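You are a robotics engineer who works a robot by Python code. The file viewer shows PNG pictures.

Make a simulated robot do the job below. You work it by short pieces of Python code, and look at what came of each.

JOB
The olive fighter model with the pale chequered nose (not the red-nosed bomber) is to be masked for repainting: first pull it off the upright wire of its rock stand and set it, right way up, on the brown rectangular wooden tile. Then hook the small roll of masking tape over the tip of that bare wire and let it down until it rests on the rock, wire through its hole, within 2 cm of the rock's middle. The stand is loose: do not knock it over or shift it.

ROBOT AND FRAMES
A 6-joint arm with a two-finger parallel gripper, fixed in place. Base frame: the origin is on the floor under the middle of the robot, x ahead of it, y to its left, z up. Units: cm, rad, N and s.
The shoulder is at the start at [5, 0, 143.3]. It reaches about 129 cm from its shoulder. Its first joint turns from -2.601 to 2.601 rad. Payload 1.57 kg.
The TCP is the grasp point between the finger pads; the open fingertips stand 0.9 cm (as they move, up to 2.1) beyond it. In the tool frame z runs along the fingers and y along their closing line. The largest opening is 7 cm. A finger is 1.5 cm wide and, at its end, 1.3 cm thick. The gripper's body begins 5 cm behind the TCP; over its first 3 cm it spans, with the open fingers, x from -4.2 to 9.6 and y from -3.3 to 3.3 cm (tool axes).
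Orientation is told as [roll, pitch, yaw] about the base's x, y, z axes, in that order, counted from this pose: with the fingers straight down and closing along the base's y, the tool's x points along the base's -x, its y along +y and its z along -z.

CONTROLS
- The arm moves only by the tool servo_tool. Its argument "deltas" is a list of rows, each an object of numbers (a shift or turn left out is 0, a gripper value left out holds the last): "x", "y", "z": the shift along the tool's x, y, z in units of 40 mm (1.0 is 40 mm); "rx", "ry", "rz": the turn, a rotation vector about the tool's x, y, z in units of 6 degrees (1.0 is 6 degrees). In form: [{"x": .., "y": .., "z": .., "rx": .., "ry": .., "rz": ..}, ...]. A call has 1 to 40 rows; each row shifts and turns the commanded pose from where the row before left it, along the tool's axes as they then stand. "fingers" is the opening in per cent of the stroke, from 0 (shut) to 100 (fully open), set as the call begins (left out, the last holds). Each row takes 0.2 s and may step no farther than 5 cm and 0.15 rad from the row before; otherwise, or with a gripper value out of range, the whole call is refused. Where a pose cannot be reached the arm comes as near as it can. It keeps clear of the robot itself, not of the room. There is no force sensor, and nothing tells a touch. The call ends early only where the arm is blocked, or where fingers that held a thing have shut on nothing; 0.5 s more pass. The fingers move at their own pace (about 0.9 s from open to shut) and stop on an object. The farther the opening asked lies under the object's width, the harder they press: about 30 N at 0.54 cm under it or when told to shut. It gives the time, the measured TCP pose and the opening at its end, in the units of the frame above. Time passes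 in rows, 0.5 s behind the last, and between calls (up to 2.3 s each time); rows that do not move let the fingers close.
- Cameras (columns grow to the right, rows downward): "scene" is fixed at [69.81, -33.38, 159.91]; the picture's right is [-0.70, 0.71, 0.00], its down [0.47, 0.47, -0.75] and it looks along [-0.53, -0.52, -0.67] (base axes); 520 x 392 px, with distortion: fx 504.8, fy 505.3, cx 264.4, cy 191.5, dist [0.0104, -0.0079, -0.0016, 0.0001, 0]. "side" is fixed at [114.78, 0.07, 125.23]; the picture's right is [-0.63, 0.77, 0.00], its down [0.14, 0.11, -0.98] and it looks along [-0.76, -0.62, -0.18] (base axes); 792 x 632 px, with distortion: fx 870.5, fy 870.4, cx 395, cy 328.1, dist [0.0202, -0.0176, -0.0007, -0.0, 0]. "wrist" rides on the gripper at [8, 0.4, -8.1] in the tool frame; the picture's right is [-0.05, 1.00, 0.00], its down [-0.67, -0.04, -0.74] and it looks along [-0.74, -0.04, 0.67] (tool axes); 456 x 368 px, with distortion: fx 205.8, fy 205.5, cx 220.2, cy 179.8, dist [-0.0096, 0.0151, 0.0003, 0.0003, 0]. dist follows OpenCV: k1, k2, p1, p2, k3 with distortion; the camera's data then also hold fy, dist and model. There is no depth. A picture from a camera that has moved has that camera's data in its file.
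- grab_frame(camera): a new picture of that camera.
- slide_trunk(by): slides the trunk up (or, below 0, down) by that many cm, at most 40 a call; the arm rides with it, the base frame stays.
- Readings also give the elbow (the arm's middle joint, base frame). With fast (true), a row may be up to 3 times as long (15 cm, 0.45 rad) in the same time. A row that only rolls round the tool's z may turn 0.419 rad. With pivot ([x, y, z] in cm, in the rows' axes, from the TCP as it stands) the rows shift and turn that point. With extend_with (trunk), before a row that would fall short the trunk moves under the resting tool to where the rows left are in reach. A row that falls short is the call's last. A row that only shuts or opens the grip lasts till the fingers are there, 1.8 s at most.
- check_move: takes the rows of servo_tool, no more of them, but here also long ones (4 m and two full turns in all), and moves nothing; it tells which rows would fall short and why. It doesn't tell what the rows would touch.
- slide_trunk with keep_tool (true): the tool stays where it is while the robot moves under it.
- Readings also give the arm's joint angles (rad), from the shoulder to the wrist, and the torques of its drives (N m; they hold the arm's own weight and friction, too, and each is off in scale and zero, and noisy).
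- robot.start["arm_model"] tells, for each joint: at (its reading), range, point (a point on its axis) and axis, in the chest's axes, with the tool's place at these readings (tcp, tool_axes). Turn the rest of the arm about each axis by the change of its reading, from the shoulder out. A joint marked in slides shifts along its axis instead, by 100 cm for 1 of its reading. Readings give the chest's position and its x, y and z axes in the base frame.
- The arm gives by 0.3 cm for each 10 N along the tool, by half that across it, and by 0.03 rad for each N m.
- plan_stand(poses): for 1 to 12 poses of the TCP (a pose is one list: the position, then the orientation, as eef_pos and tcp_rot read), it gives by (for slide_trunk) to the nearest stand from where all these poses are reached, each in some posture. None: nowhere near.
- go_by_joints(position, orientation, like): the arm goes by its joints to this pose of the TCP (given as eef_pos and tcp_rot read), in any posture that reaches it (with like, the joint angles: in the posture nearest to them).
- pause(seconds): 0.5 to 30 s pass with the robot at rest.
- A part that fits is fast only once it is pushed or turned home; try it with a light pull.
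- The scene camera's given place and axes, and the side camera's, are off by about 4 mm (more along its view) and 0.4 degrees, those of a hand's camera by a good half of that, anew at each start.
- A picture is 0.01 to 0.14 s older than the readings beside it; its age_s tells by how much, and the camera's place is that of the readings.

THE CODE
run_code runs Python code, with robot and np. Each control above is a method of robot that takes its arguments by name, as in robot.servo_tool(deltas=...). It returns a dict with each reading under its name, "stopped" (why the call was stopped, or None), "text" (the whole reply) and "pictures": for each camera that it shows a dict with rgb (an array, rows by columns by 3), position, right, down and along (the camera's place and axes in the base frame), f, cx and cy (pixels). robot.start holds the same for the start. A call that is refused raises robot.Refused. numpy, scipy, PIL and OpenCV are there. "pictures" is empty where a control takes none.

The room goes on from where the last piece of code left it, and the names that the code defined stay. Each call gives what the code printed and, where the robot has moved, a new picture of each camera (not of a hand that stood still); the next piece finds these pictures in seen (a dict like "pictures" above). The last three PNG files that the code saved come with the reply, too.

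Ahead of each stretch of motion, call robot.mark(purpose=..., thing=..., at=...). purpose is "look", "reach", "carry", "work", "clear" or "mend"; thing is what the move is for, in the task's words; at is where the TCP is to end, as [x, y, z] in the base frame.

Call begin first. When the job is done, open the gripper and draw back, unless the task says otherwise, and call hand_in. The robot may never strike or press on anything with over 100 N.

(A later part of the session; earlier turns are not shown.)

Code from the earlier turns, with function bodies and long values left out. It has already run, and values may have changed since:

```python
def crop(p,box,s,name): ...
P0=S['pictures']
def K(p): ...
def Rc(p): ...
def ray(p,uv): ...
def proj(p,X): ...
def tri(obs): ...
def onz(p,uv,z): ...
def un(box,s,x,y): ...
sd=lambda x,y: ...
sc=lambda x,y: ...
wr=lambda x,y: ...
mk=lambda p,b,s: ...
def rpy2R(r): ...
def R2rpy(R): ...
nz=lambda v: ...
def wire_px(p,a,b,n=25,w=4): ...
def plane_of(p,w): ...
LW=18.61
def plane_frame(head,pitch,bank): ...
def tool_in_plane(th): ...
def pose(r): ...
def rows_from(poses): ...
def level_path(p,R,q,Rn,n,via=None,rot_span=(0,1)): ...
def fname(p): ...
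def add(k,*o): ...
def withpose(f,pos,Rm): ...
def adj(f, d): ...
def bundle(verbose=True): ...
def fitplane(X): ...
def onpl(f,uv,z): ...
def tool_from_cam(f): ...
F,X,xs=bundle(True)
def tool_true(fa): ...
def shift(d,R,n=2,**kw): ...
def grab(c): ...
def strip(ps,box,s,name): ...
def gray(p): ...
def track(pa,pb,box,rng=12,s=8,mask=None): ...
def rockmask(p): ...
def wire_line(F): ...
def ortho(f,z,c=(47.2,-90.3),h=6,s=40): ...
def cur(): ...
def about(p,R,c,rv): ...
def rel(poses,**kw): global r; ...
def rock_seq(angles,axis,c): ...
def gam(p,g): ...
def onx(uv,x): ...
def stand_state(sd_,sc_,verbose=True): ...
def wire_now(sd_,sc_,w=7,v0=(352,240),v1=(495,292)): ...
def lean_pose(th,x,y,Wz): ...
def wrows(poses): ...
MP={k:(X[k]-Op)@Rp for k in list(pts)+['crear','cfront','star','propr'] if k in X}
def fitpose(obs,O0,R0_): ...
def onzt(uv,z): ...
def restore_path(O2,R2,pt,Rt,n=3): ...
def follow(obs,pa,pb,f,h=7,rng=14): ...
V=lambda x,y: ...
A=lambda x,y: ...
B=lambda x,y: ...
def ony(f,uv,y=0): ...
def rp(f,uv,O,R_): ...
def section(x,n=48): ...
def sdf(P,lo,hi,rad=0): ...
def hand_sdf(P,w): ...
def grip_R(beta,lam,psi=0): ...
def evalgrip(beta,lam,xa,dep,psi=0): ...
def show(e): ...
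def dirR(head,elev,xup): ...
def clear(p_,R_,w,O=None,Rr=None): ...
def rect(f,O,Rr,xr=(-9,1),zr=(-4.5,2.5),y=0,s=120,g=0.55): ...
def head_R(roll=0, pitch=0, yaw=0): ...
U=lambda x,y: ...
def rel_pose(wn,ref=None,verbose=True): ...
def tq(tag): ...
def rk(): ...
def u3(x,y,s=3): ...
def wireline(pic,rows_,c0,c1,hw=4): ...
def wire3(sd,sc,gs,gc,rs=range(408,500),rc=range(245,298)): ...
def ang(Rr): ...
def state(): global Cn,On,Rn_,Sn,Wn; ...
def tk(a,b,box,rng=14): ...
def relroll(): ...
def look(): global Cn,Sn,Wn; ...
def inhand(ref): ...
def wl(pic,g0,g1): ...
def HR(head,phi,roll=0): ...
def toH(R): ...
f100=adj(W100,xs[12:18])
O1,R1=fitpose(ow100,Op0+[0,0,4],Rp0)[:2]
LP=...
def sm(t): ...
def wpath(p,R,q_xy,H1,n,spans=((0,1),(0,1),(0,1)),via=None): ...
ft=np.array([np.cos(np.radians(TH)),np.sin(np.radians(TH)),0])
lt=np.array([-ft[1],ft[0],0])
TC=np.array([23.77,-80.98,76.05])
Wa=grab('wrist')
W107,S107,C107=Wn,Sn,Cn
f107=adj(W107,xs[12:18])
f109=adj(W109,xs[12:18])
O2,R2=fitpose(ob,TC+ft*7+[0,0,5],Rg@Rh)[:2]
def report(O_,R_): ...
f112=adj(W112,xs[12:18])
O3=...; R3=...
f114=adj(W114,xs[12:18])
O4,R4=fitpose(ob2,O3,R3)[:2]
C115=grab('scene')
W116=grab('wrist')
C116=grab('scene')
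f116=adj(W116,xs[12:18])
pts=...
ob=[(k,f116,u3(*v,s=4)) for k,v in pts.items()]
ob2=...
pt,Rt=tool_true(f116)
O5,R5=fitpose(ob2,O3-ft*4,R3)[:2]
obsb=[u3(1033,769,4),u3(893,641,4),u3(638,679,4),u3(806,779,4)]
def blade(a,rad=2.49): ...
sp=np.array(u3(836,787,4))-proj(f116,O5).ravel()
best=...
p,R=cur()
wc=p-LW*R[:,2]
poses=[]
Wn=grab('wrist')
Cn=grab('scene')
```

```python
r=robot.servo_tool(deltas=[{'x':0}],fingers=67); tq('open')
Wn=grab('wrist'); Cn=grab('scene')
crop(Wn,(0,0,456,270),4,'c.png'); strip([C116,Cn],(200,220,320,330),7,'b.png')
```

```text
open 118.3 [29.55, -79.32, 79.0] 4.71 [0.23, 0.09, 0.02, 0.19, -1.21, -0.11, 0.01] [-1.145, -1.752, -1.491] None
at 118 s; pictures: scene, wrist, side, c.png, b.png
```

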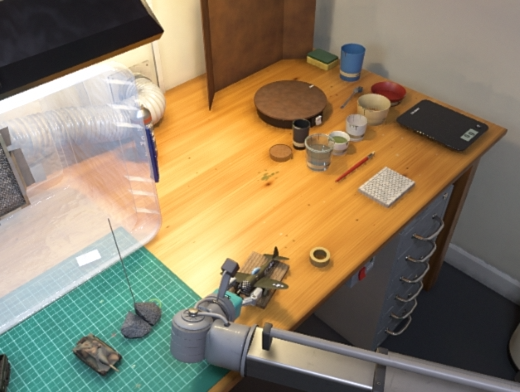

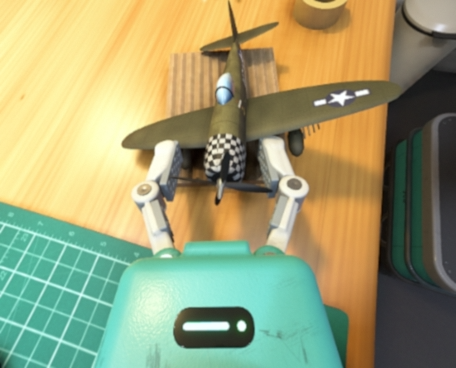

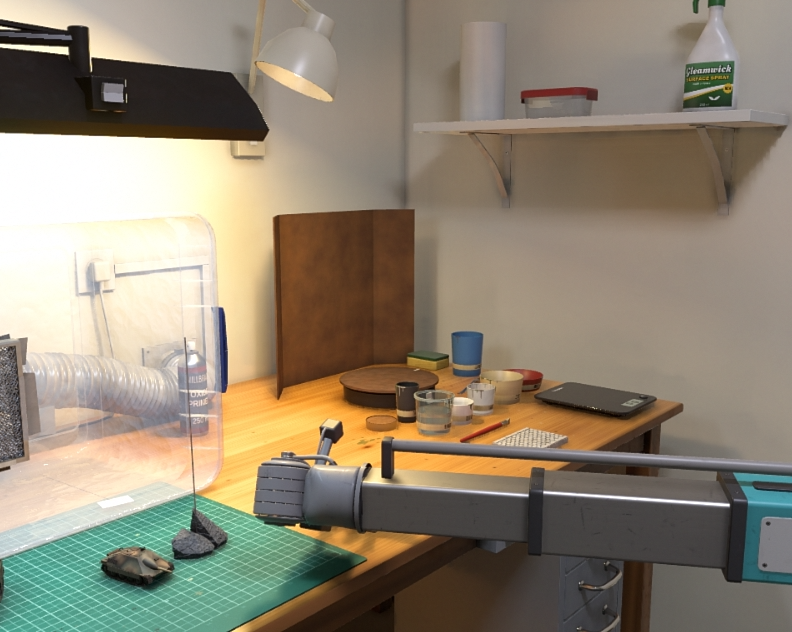

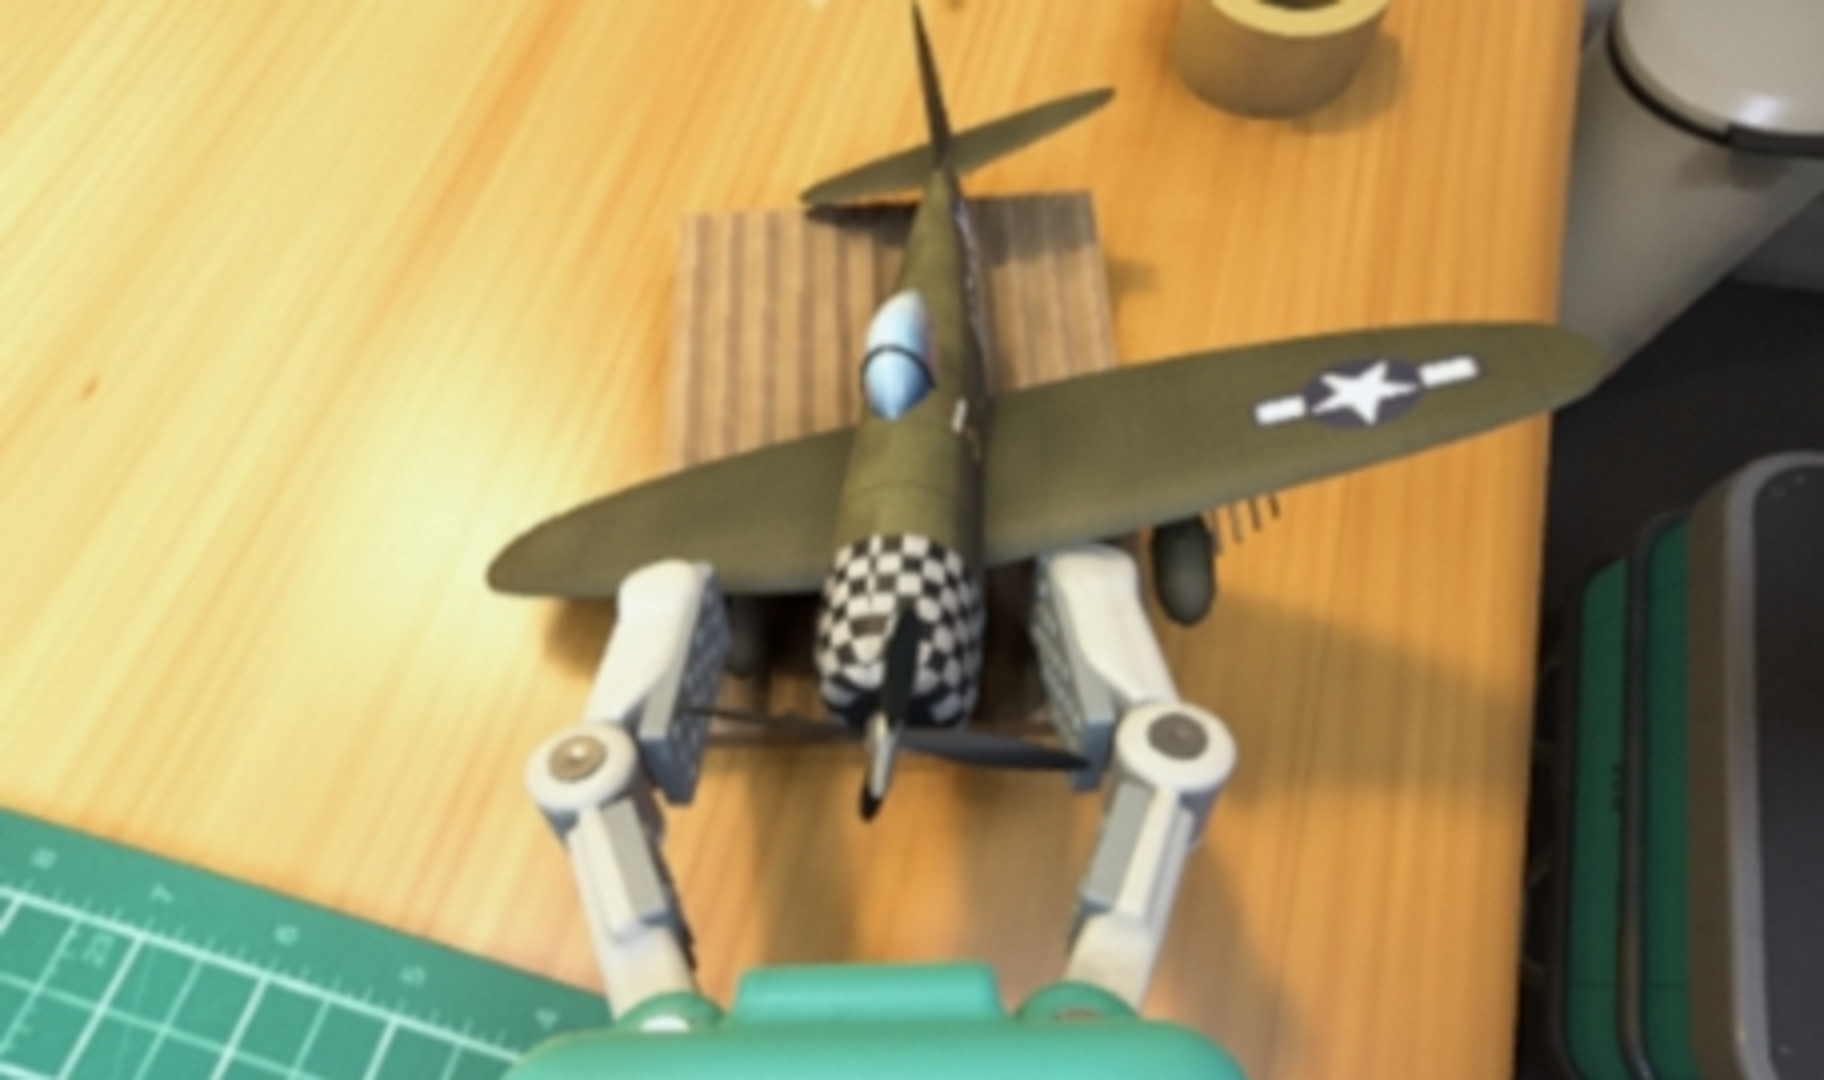

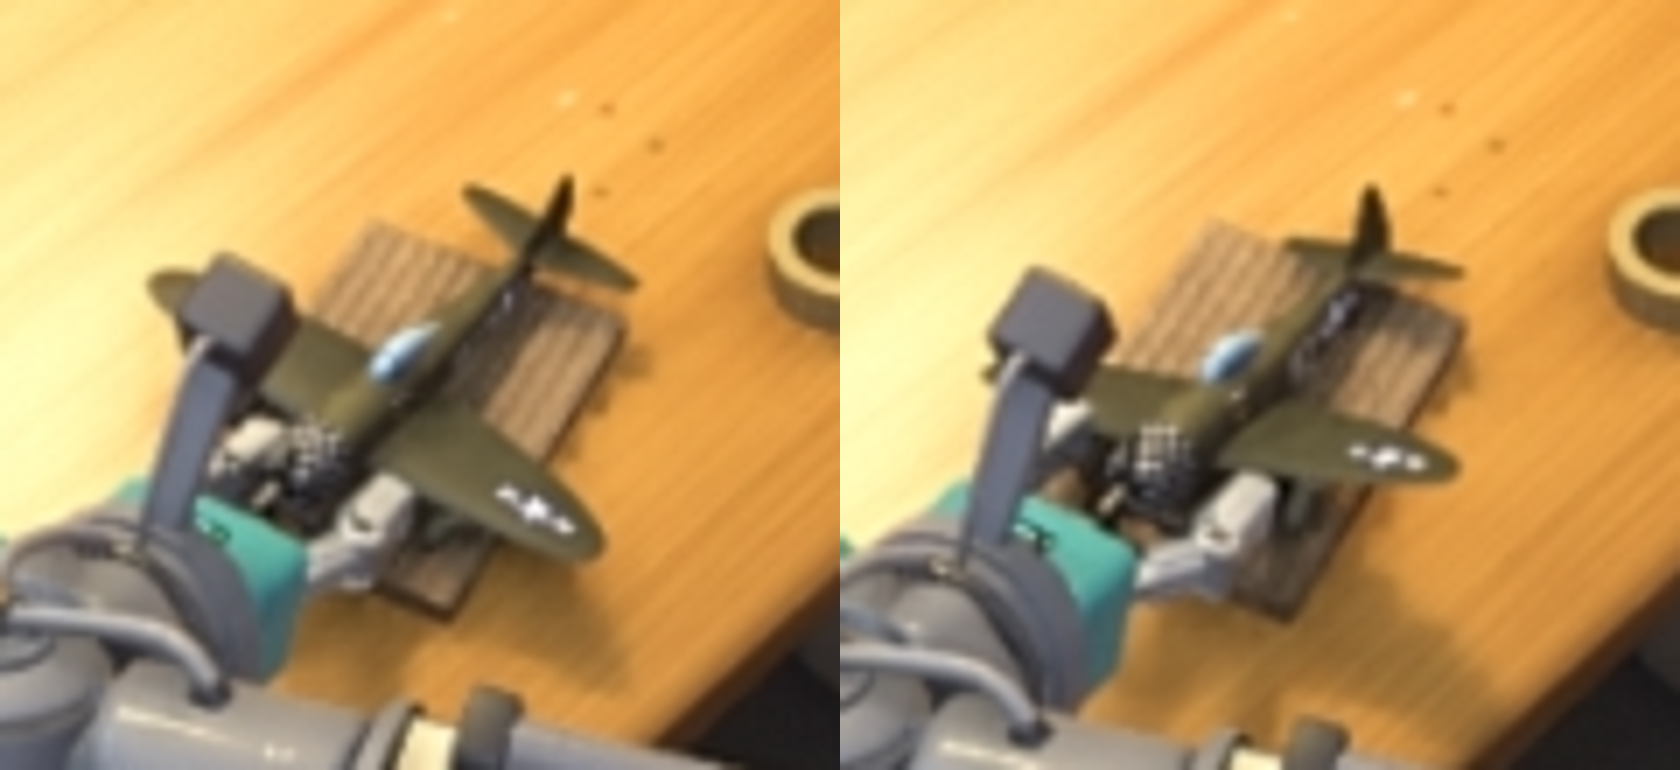

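```python
W118=grab('wrist'); C118=grab('scene'); f118=adj(W118,xs[12:18])
print(tk(Wn,W118,(312,85,372,110)))
pts={'rtip':(486,580),'ltip':(1607,358),'lstab':(1115,93),'rstab':(802,199),'fin':(916,2),'star':(1366,393),'spinner':(875,798),'cfront':(892,420),'crear':(914,290)}
ob=[(k,f118,u3(*v,s=4)) for k,v in pts.items()]
ob2=ob+[(k,F['scene'],un((200,220),7,v[0]-840,v[1])) for k,v in {'rtip':(982,376),'ltip':(1461,467),'fin':(1371,185),'rstab':(1285,244),'lstab':(1466,272),'star':(1386,457)}.items()]
pt,Rt=tool_true(f118)
O6,R6=fitpose(ob2,O5,R5)[:2]
report(O6,R6); print((pt-TC)@ft,(pt-TC)@lt,pt[2]-76.05,toH(Rt))
# features in the plane's own frame, from several wrist views
views={'100':(f100,O1,R1),'109':(f109,O2,R2),'112':(f112,O3,R3),'114':(f114,O4,R4),'116':(f116,O5,R5),'118':(f118,O6,R6)}
def trip(obs):
    A=np.zeros((3,3)); b=np.zeros(3)
    for k,uv in obs:
        f,O_,R_=views[k]; o,d=ray(f,u3(*uv,s=4)); o=R_.T@(o-O_); d=R_.T@d; M=np.eye(3)-np.outer(d,d); A+=M; b+=M@o
    return np.linalg.solve(A,b)
print('lbomb nose',trip([('100',(1149,773)),('109',(1191,688)),('112',(1140,583)),('114',(1167,557)),('116',(1112,642)),('118',(1187,627))]))
print('rbomb nose',trip([('100',(571,708)),('109',(651,788)),('112',(677,643)),('116',(657,588)),('118',(745,678))]))
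def onplane(k,uv,z):
    f,O_,R_=views[k]; o,d=ray(f,u3(*uv,s=4)); o=R_.T@(o-O_); d=R_.T@d; return o+d*(z-o[2])/d[2]
for uv,z in (((960,549),-1.0),((1080,554),-0.85),((1160,555),-0.75),((800,533),-1.0),((700,514),-0.85),((630,497),-0.75)): print('LE',np.round(onplane('116',uv,z),2))
crop(W118,(210,115,320,215),12,'a.png'); crop(C118,(225,265,295,320),20,'b.png')
```

```text
[0. 0.]
rms 0.92
bank,pitch,head [17.8  12.26 11.12]
   rudder [-6.26  1.5   0.67] tool [ 2.73  1.73 12.  ]
   twheel [-3.65  1.46  0.5 ] tool [1.52 1.68 9.68]
   lstab [-5.88  4.44  2.27] tool [ 4.04  4.67 11.01]
   rstab [-6.11 -1.84  0.26] tool [ 2.3  -1.62 12.04]
   ltip [3.14 8.4  5.29] tool [3.14 8.61 1.53]
   rtip [ 2.57 -7.4   0.22] tool [-1.23 -7.19  4.12]
   lbomb [3.19 4.45 2.19] tool [0.29 4.66 2.74]
   rbomb [ 2.94 -2.4  -0.01] tool [-1.61 -2.19  3.86]
   lTE [1.14 3.72 2.74] tool [1.62 3.94 4.39]
   le [4.57 0.54 2.45] tool [-0.03  0.75  1.38]
   com [2.24 0.52 2.77] tool [1.21 0.73 3.38]
   spinner [ 8.   -0.19  4.32] tool [ 0.3   0.02 -2.51]
   propbot [7.93 1.19 2.11] tool [-1.7   1.39 -1.55]
   propr [ 7.38 -2.26  2.91] tool [-0.74 -2.05 -1.38]
   collar [2.28 1.08 1.02] tool [-0.41  1.29  4.06]
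   tank [4.73 0.87 1.41] tool [-1.05  1.07  1.65]
5.822747062875959 -0.2068966105053047 3.0291991696290523 (np.float64(17.25211780582121), np.float64(23.884066758749533), np.float64(0.12288042946440439))
lbomb nose [-3.31570868  3.51894848 -2.10799165]
rbomb nose [-3.32131886 -3.56567365 -2.06544527]
LE [-3.97  1.07 -1.  ]
LE [-4.01  2.75 -0.85]
LE [-4.07  3.84 -0.75]
LE [-3.95 -1.26 -1.  ]
LE [-3.99 -2.72 -0.85]
LE [-4.08 -3.75 -0.75]
at 118 s; pictures: a.png, b.png
```

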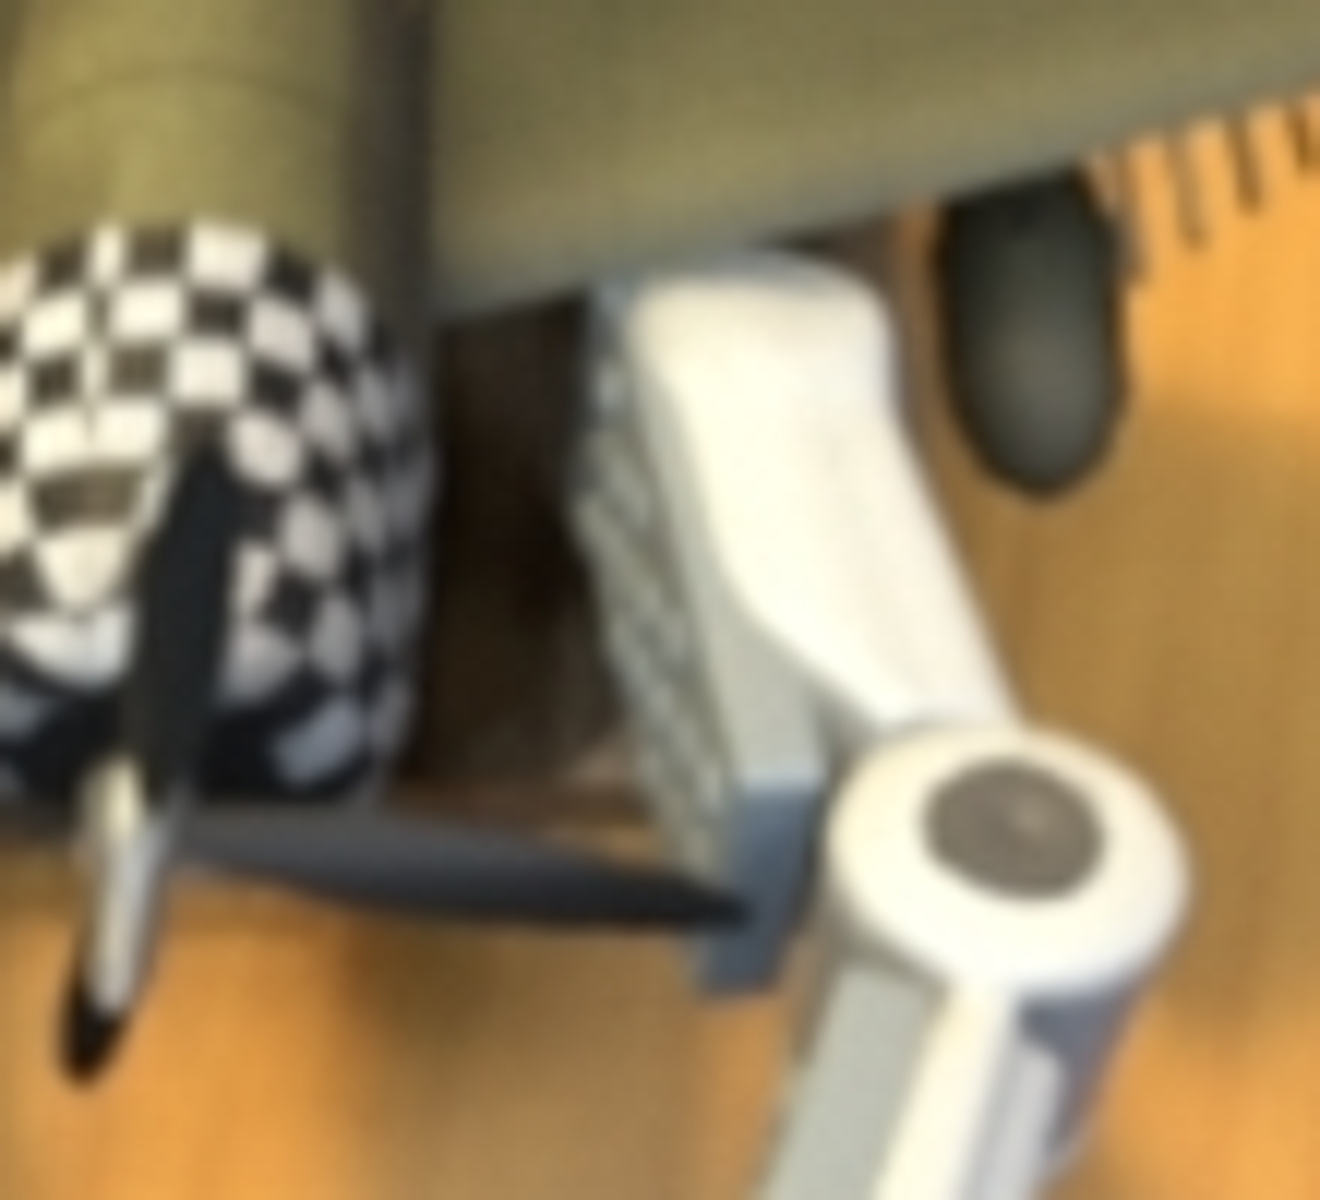

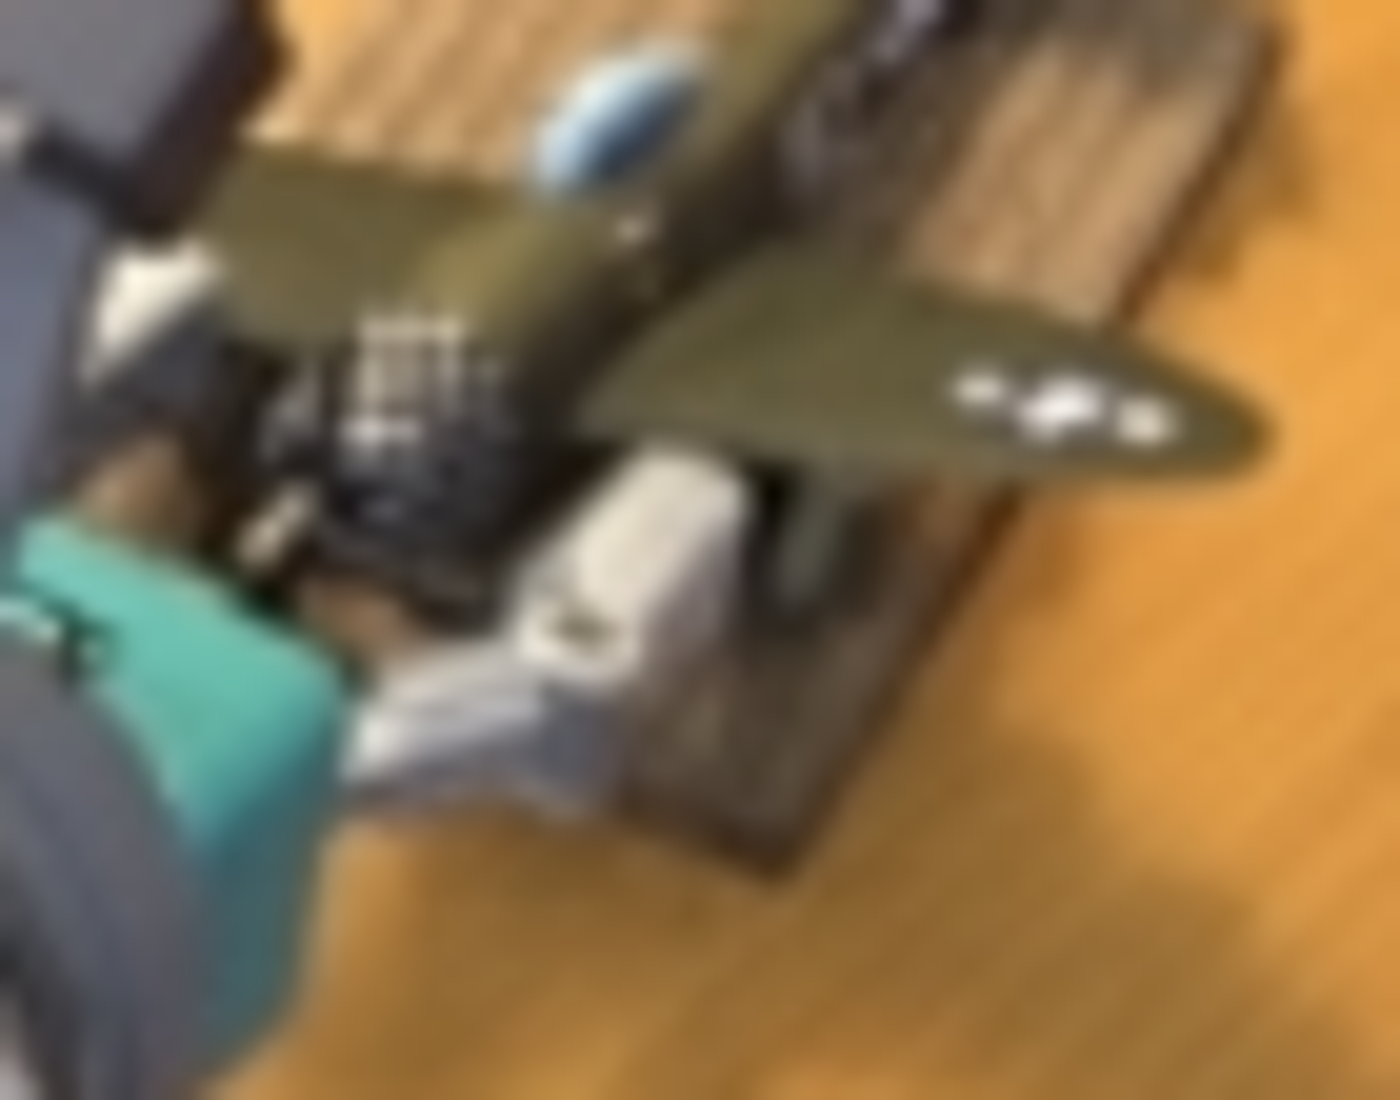

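```python
p,R=cur(); H=toH(R)
tipL=p+R@np.array([0.75,2.35,1.7])
tgt=tipL-lt*0.5-ft*0.7
R1_=HR(H[0]+11,H[1],H[2]); q=tgt-R1_@np.array([0.75,3.5,0.95])
poses=wpath(p,R,q,(H[0]+11,H[1],H[2]),5)
print(q,poses[-1][0])
robot.mark(purpose='clear',thing='olive fighter model on the brown wooden tile',at=[float(v) for v in poses[-1][0]])
rel(poses,fingers=100); tq('swing')
Wn=grab('wrist'); Cn=grab('scene')
crop(Wn,(0,0,456,270),4,'c.png'); strip([C116,Cn],(200,220,320,330),7,'b.png')
```

```text
[ 29.17071186 -80.90663083  78.73459365] [ 29.17071186 -80.90663083  79.03959958]
swing 119.7 [29.14, -81.01, 79.01] 6.98 [0.36, 0.07, 0.15, 0.08, -1.21, 0.12, -0.02] [-1.154, -1.566, -1.569] None
at 120 s; pictures: scene, wrist, side, c.png, b.png
```

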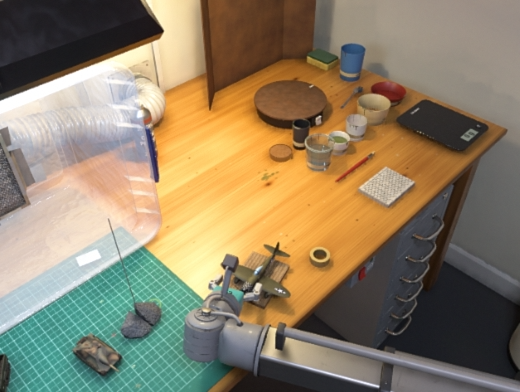

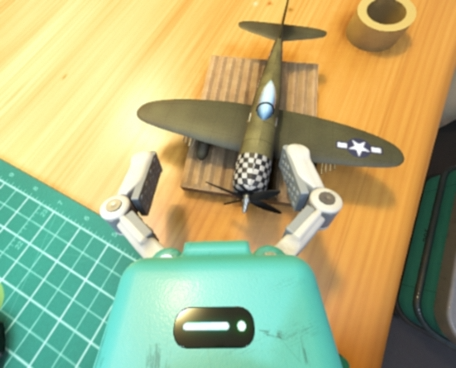

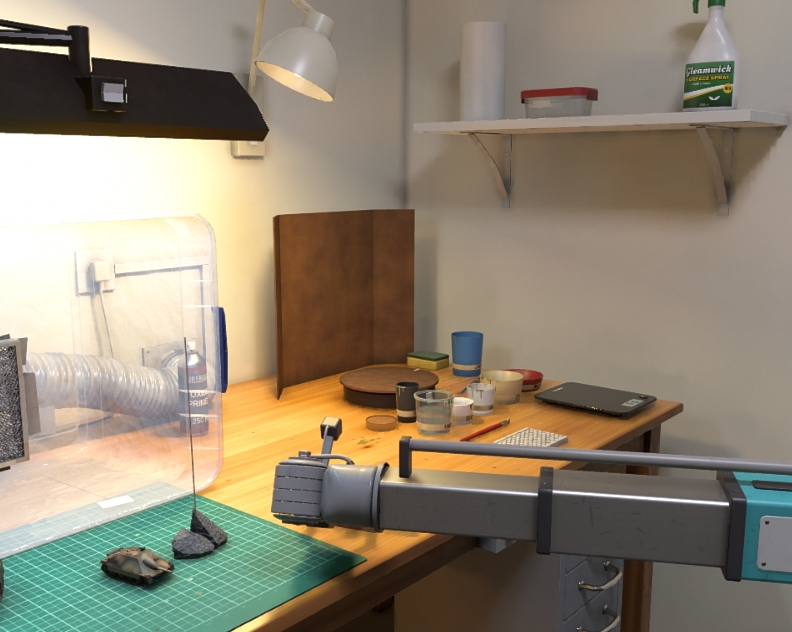

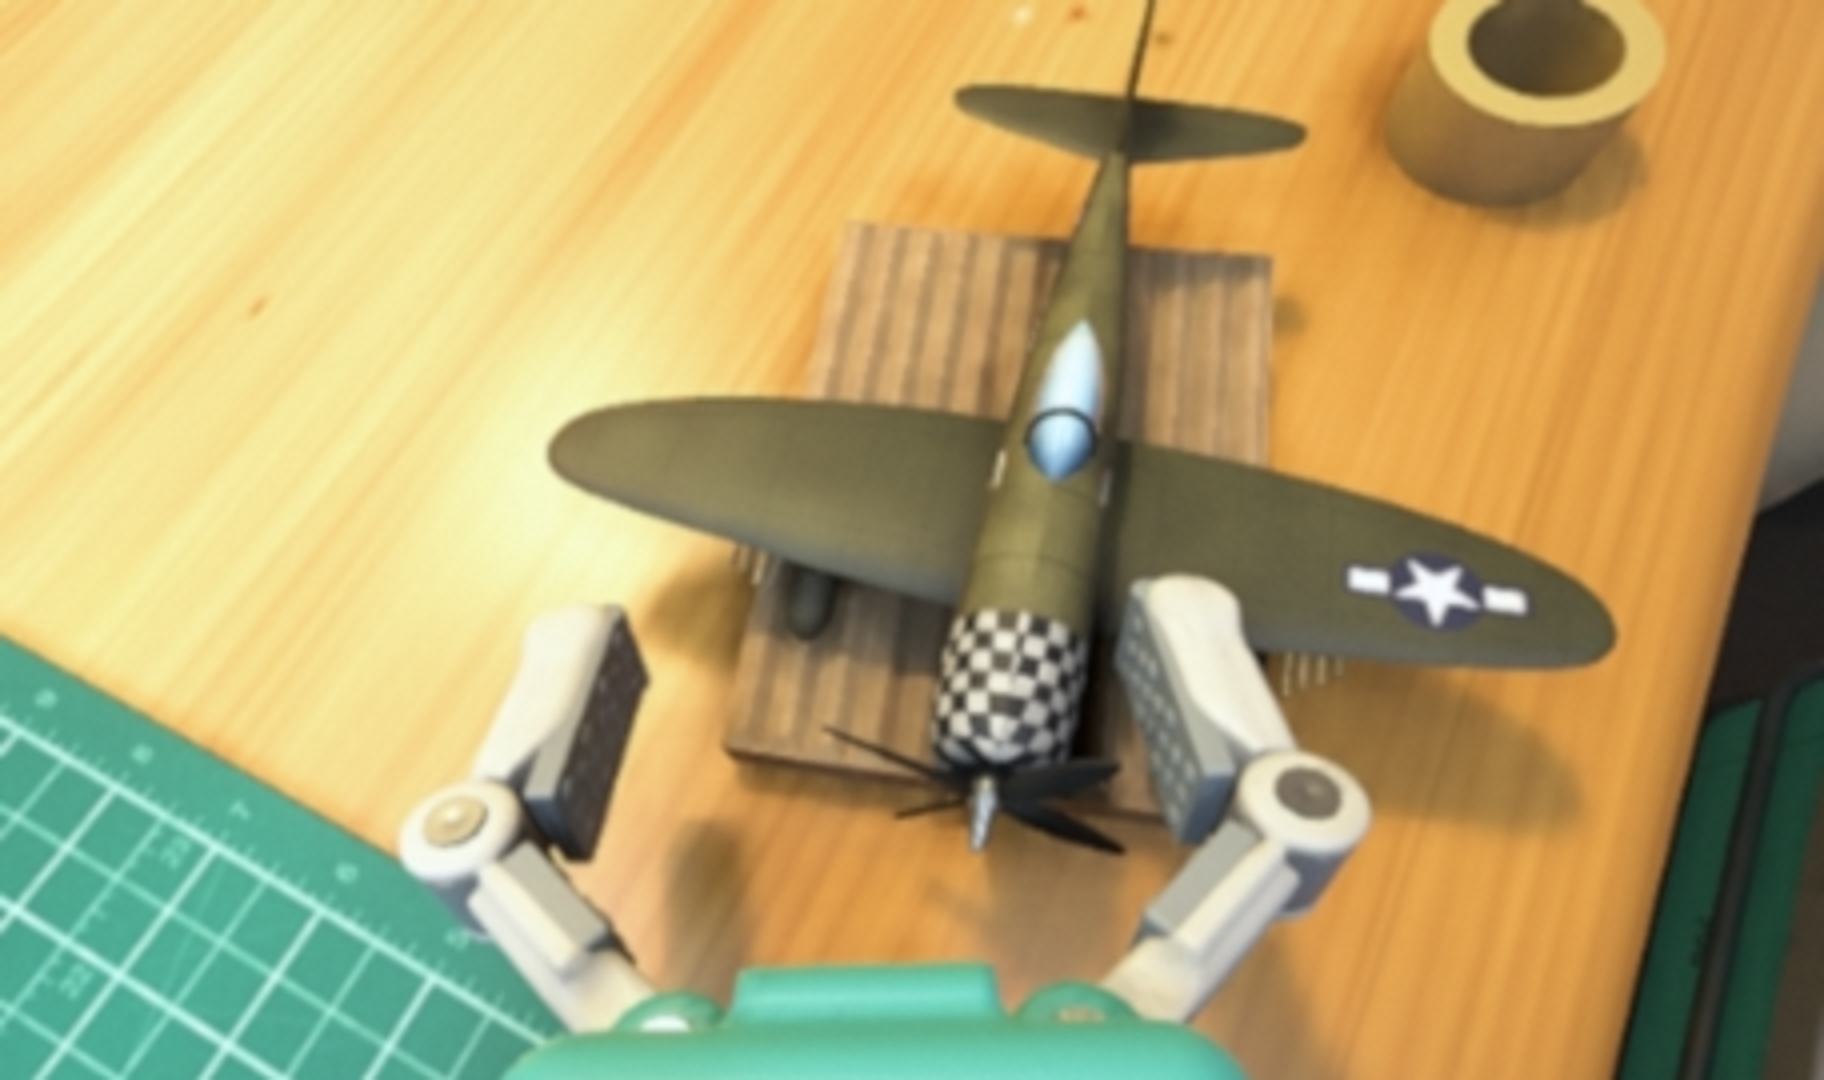

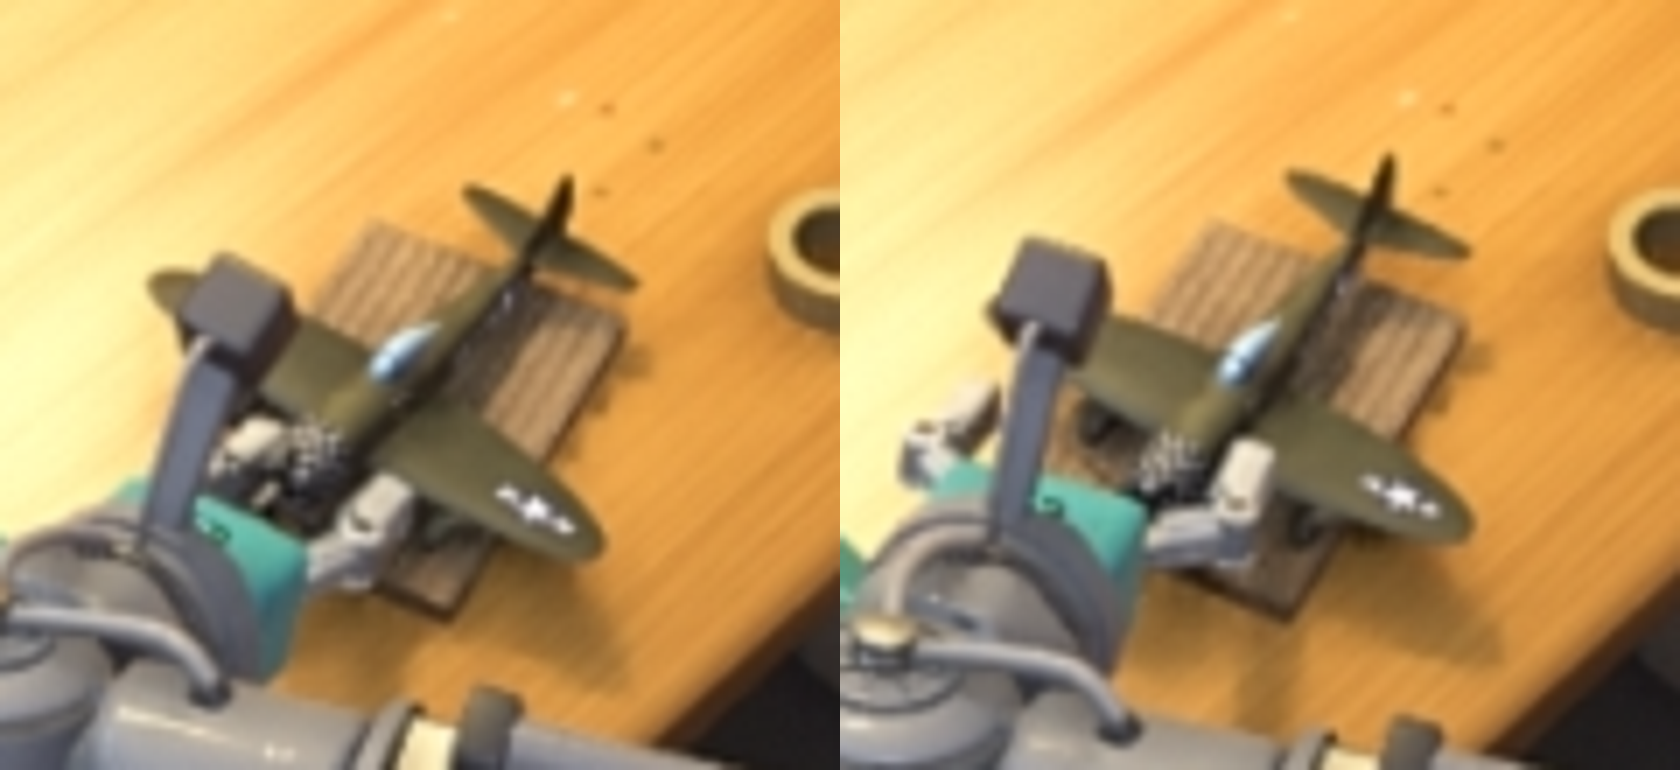

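```python
W120=grab('wrist'); C120=grab('scene'); S120=grab('side'); f120=adj(W120,xs[12:18])
print(tk(Wn,W120,(335,135,385,160)))
pts={'rtip':(548,455),'ltip':(1617,636),'lstab':(1307,134),'rstab':(954,98),'star':(1436,591),'spinner':(979,849),'cfront':(1054,482),'crear':(1085,320)}
ob=[(k,f120,u3(*v,s=4)) for k,v in pts.items()]
ob2=ob+[(k,F['scene'],un((200,220),7,v[0]-840,v[1])) for k,v in {'ltip':(1473,531),'fin':(1390,155),'rstab':(1287,174),'lstab':(1469,253),'star':(1402,496)}.items()]
pt,Rt=tool_true(f120)
O7,R7=fitpose(ob2,O5,R5)[:2]
report(O7,R7)
Q=np.array([onz(f120,u3(*c,s=4),76.05) for c in [(724,746),(1272,257),(847,222)]]); print('tile corners f,l',np.round(np.c_[(Q-TC)@ft,(Q-TC)@lt],2))
# wire tip
ut=un((170,325),24,357,290); uc=un((95,205),24,317,316)
print('wire tip',tri([(F['side'],ut),(F['scene'],uc)]))
crop(Wa,(0,0,456,368),3,'a.png'); crop(P0['side'],(425,472,470,507),24,'b.png'); crop(W107,(285,0,365,75),12,'c.png')
```

```text
[0. 0.]
rms 0.81
bank,pitch,head [ 0.5   2.47 13.85]
   rudder [-7.51  1.    1.32] tool [ 3.33  4.95 11.36]
   twheel [-4.99  0.86  0.68] tool [1.75 4.33 9.38]
   lstab [-6.95  4.27  1.92] tool [ 3.41  8.05 10.03]
   rstab [-7.33 -2.32  1.86] tool [ 4.    1.66 11.57]
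   ltip [2.34 8.74 1.9 ] tool [-0.64 10.64  0.91]
   rtip [ 1.38 -7.84  1.76] tool [ 0.86 -5.43  4.78]
   lbomb [1.94 4.07 0.1 ] tool [-1.77  6.14  2.82]
   rbomb [ 1.53 -3.12  0.04] tool [-1.13 -0.83  4.5 ]
   lTE [0.06 3.57 1.22] tool [0.03 6.01 4.15]
   le [3.48 0.36 1.2 ] tool [-1.11  2.21  1.66]
   com [1.25 0.48 1.95] tool [0.46 2.76 3.33]
   spinner [7.22 0.13 2.51] tool [-1.38  1.26 -2.19]
   propbot [6.69 0.82 0.05] tool [-3.47  2.04 -0.83]
   propr [ 6.43 -2.24  1.89] tool [-1.45 -0.92 -0.8 ]
   collar [0.94 0.52 0.14] tool [-1.08  2.86  4.34]
   tank [3.43 0.37 0.1 ] tool [-2.1   2.23  2.15]
tile corners f,l [[ 5.78 -4.29]
 [-6.02  4.41]
 [-5.97 -4.34]]
wire tip (array([ 47.52566325, -90.18979439, 104.0158082 ]), [array([0.1, 0. ]), array([-0.1, -0. ])])
at 120 s; pictures: a.png, b.png, c.png
```

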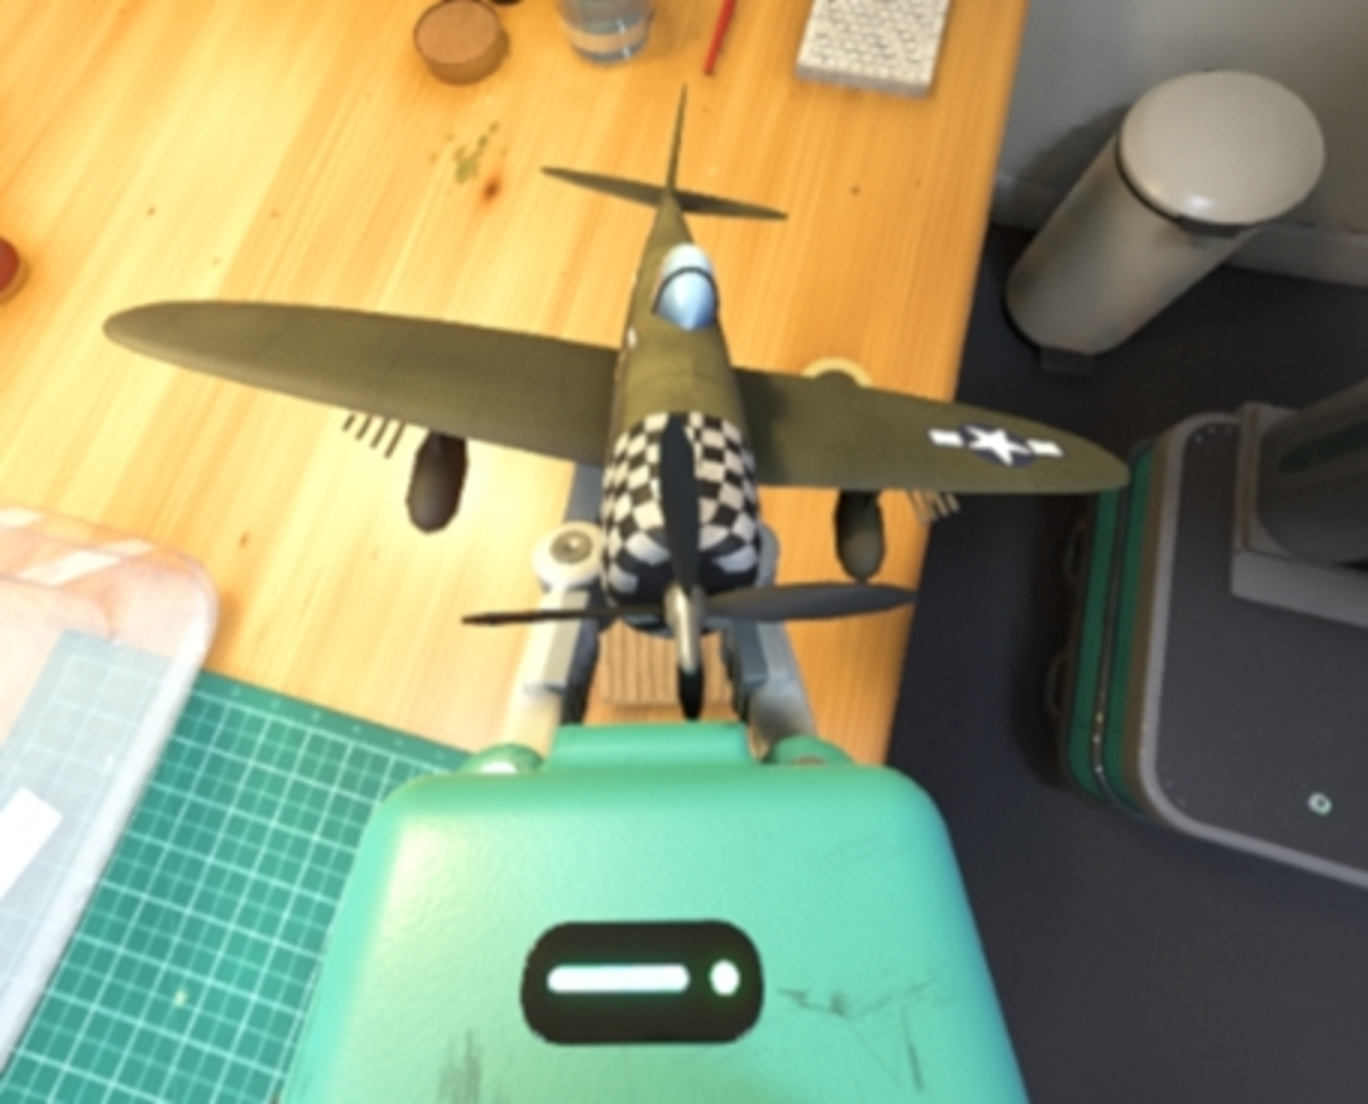

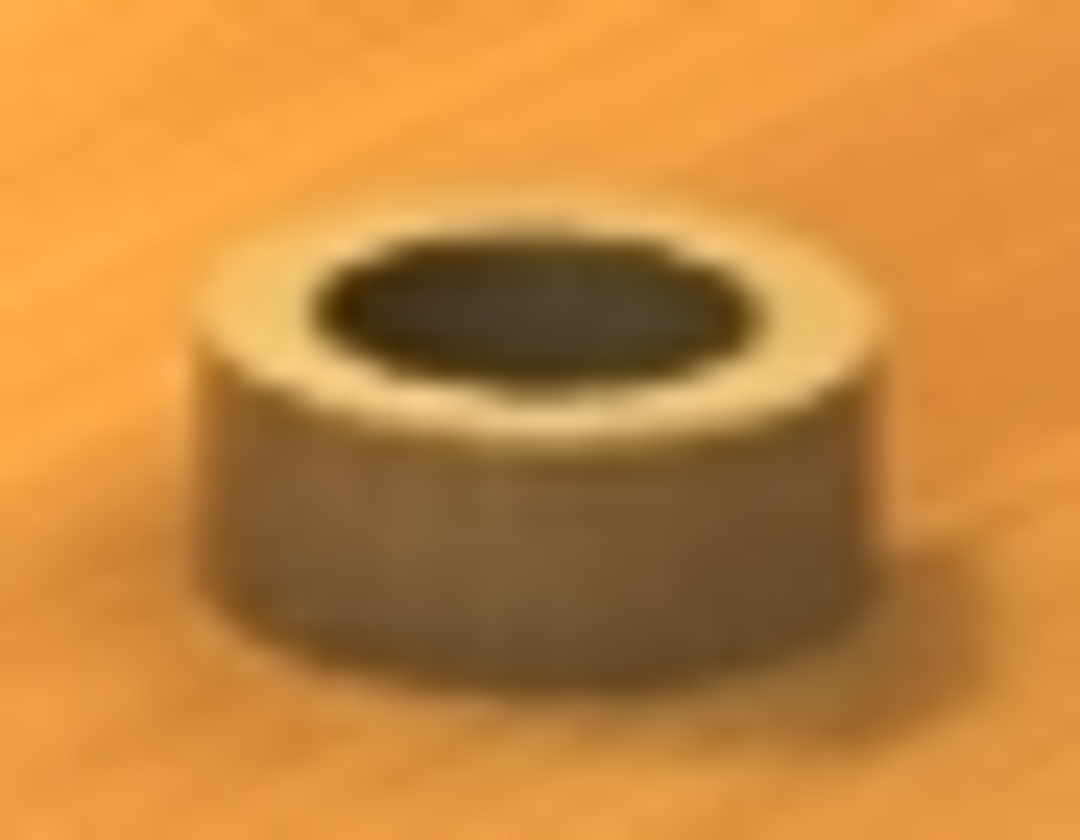

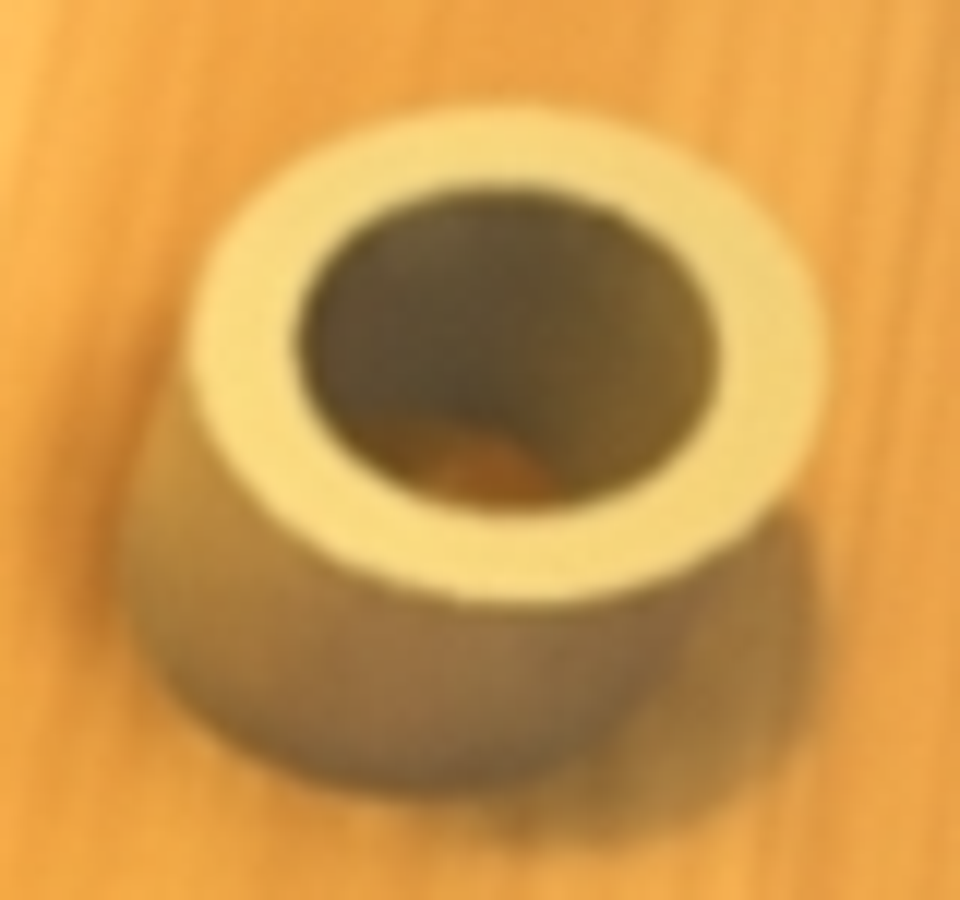

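```python
def circ(P):
    A=np.c_[2*P[:,:2],np.ones(len(P))]; s=np.linalg.lstsq(A,(P[:,:2]**2).sum(1),rcond=None)[0]; return np.round(s[:2],2),round(2*np.sqrt(s[2]+s[0]**2+s[1]**2),2)
for z in (76.9,76.7):
    print(z,circ(np.array([onz(f107,un((285,0),12,*u),z) for u in [(297,345),(721,358),(505,186),(512,514)]])),circ(np.array([onz(f107,un((285,0),12,*u),z) for u in [(188,345),(829,360),(510,103),(520,603)]])))
print(tri([(f107,un((285,0),12,508,345)),(F['side'],un((425,472),24,538,308))]))
TP=np.array([10.4,-75.42,76.85])
HT=75; ut_=np.array([np.cos(np.radians(HT)),np.sin(np.radians(HT)),0])
gT=np.r_[TP[:2],76.75]+ut_*0.75
p,R=cur(); lift=5.5
poses=wpath(p+[0,0,lift],R,gT,(HT,29,0),13,spans=((0,1),(0.6,1),(0,1)))
planepts=np.array([O7+R7@np.array(v) for v in list(LP.values())+[MP['fin'],MP['proptop'],(-6.5,0,1.3),(-1,0,1.1),(-0.68,1.8,1.8),(-0.68,-1.8,1.8)]])
print('plane top',planepts[:,2].max())
for q,Rq in poses[::2]+[poses[-1]]:
    print(np.round(q,1),'low',np.round([(q+Rq@np.array(v))[2] for v in ((-0.75,0,0.95),(-4.2,0,-6.1))],2),'right finger',np.round((q+Rq@np.array([0,-4.8,0.9]))[:2],1))
rows=rows_from(poses); print(max(np.linalg.norm([d['x'],d['y'],d['z']])*4 for d in rows),max(np.linalg.norm([d['rx'],d['ry'],d['rz']])*6 for d in rows))
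print('lstab',O7+R7@MP['lstab'])
print(robot.check_move(deltas=rows)['text'][:300])
```

```text
76.9 (array([ 10.38, -75.42]), np.float64(2.88)) (array([ 10.38, -75.44]), np.float64(4.37))
76.7 (array([ 10.13, -75.37]), np.float64(2.92)) (array([ 10.13, -75.39]), np.float64(4.44))
(array([ 10.41478434, -75.42709995,  76.92379117]), [array([-0.1,  0.2]), array([ 0.1, -0.1])])
plane top 80.92577779647178
[ 29.1 -81.   84.5] low [83.4  83.11] right finger [ 30.6 -85.6]
[ 27.6 -80.9  84.5] low [83.4  83.11] right finger [ 29.4 -85.4]
[ 24.2 -80.5  84.5] low [83.4  83.11] right finger [ 26.6 -84.7]
[ 19.9 -79.6  84.5] low [83.4  83.11] right finger [ 23.  -83.4]
[ 15.9 -78.2  84.5] low [83.4 83.1] right finger [ 19.6 -81.4]
[ 12.7 -76.5  83.9] low [82.81 82.78] right finger [ 16.9 -79. ]
[ 10.9 -74.9  83.1] low [82.02 82.36] right finger [ 15.3 -77. ]
[ 10.6 -74.7  83. ] low [81.88 82.28] right finger [ 15.  -76.7]
2.214757450642656 5.362819961532299
lstab [ 16.05425964 -78.90421224  77.96565728]
every row is in reach
at 120 s; pictures: scene, wrist, side
```

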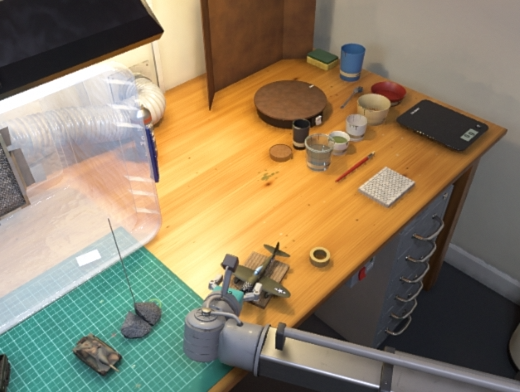

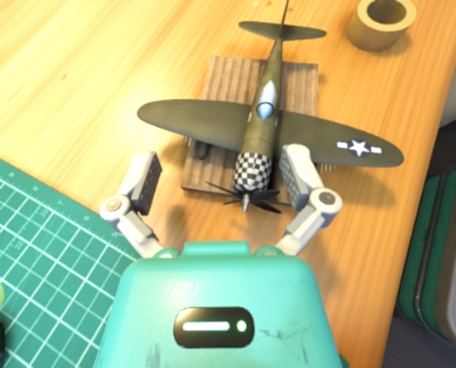

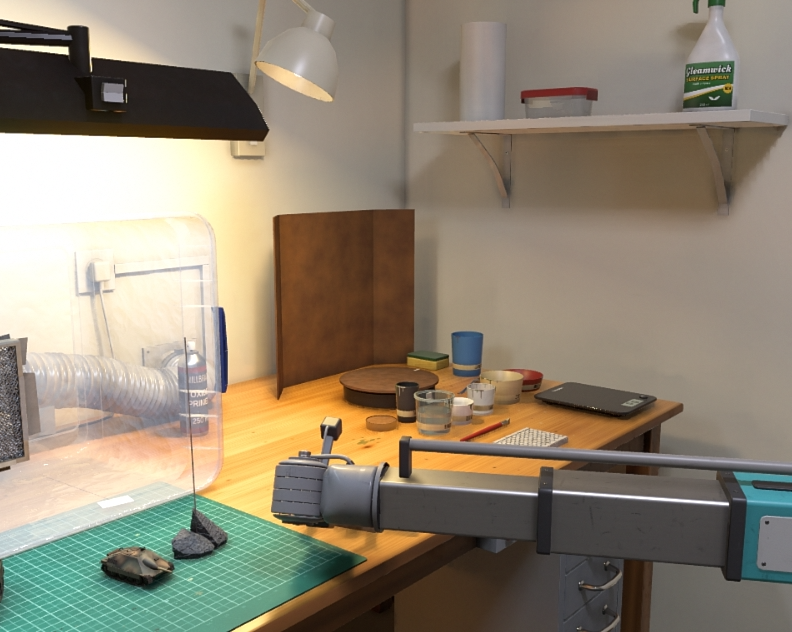

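```python
p,R=cur()
robot.mark(purpose='clear',thing='olive fighter model on the brown wooden tile',at=[float(v) for v in p+[0,0,5.0]])
r=robot.slide_trunk(by=5.0); tq('up')
Cn=grab('scene'); mv=tk(C120,Cn,(262,240,292,260)); print('plane moved px',mv)
if np.abs(mv).max()<1.5:
    HT=80; ut_=np.array([np.cos(np.radians(HT)),np.sin(np.radians(HT)),0])
    gT=np.r_[TP[:2],76.8]+ut_*0.7
    p,R=cur()
    poses=wpath(p,R,gT,(HT,29,0),11,spans=((0,1),(0.6,1),(0,1)))
    robot.mark(purpose='reach',thing='small roll of masking tape',at=[float(v) for v in gT])
    rel(poses,fingers=88); tq('over tape')
Wn=grab('wrist'); Cn=grab('scene'); Sn=grab('side')
crop(Wn,(0,0,456,270),4,'c.png'); crop(Sn,(290,430,490,550),7,'a.png'); crop(Cn,(190,220,340,330),8,'b.png')
```

```text
up 120.9 [29.17, -80.88, 84.01] 6.98 [0.18, 0.06, -0.27, 0.09, -1.3, 0.02, 0.0] [-1.154, -1.566, -1.569] None
plane moved px [0. 0.]
over tape 123.5 [10.85, -74.84, 82.56] 6.13 [0.1, 0.09, -0.54, -0.28, -0.42, 0.91, 0.02] [-0.524, -0.59, -2.538] None
at 123 s; pictures: scene, wrist, side, c.png, a.png, b.png
```

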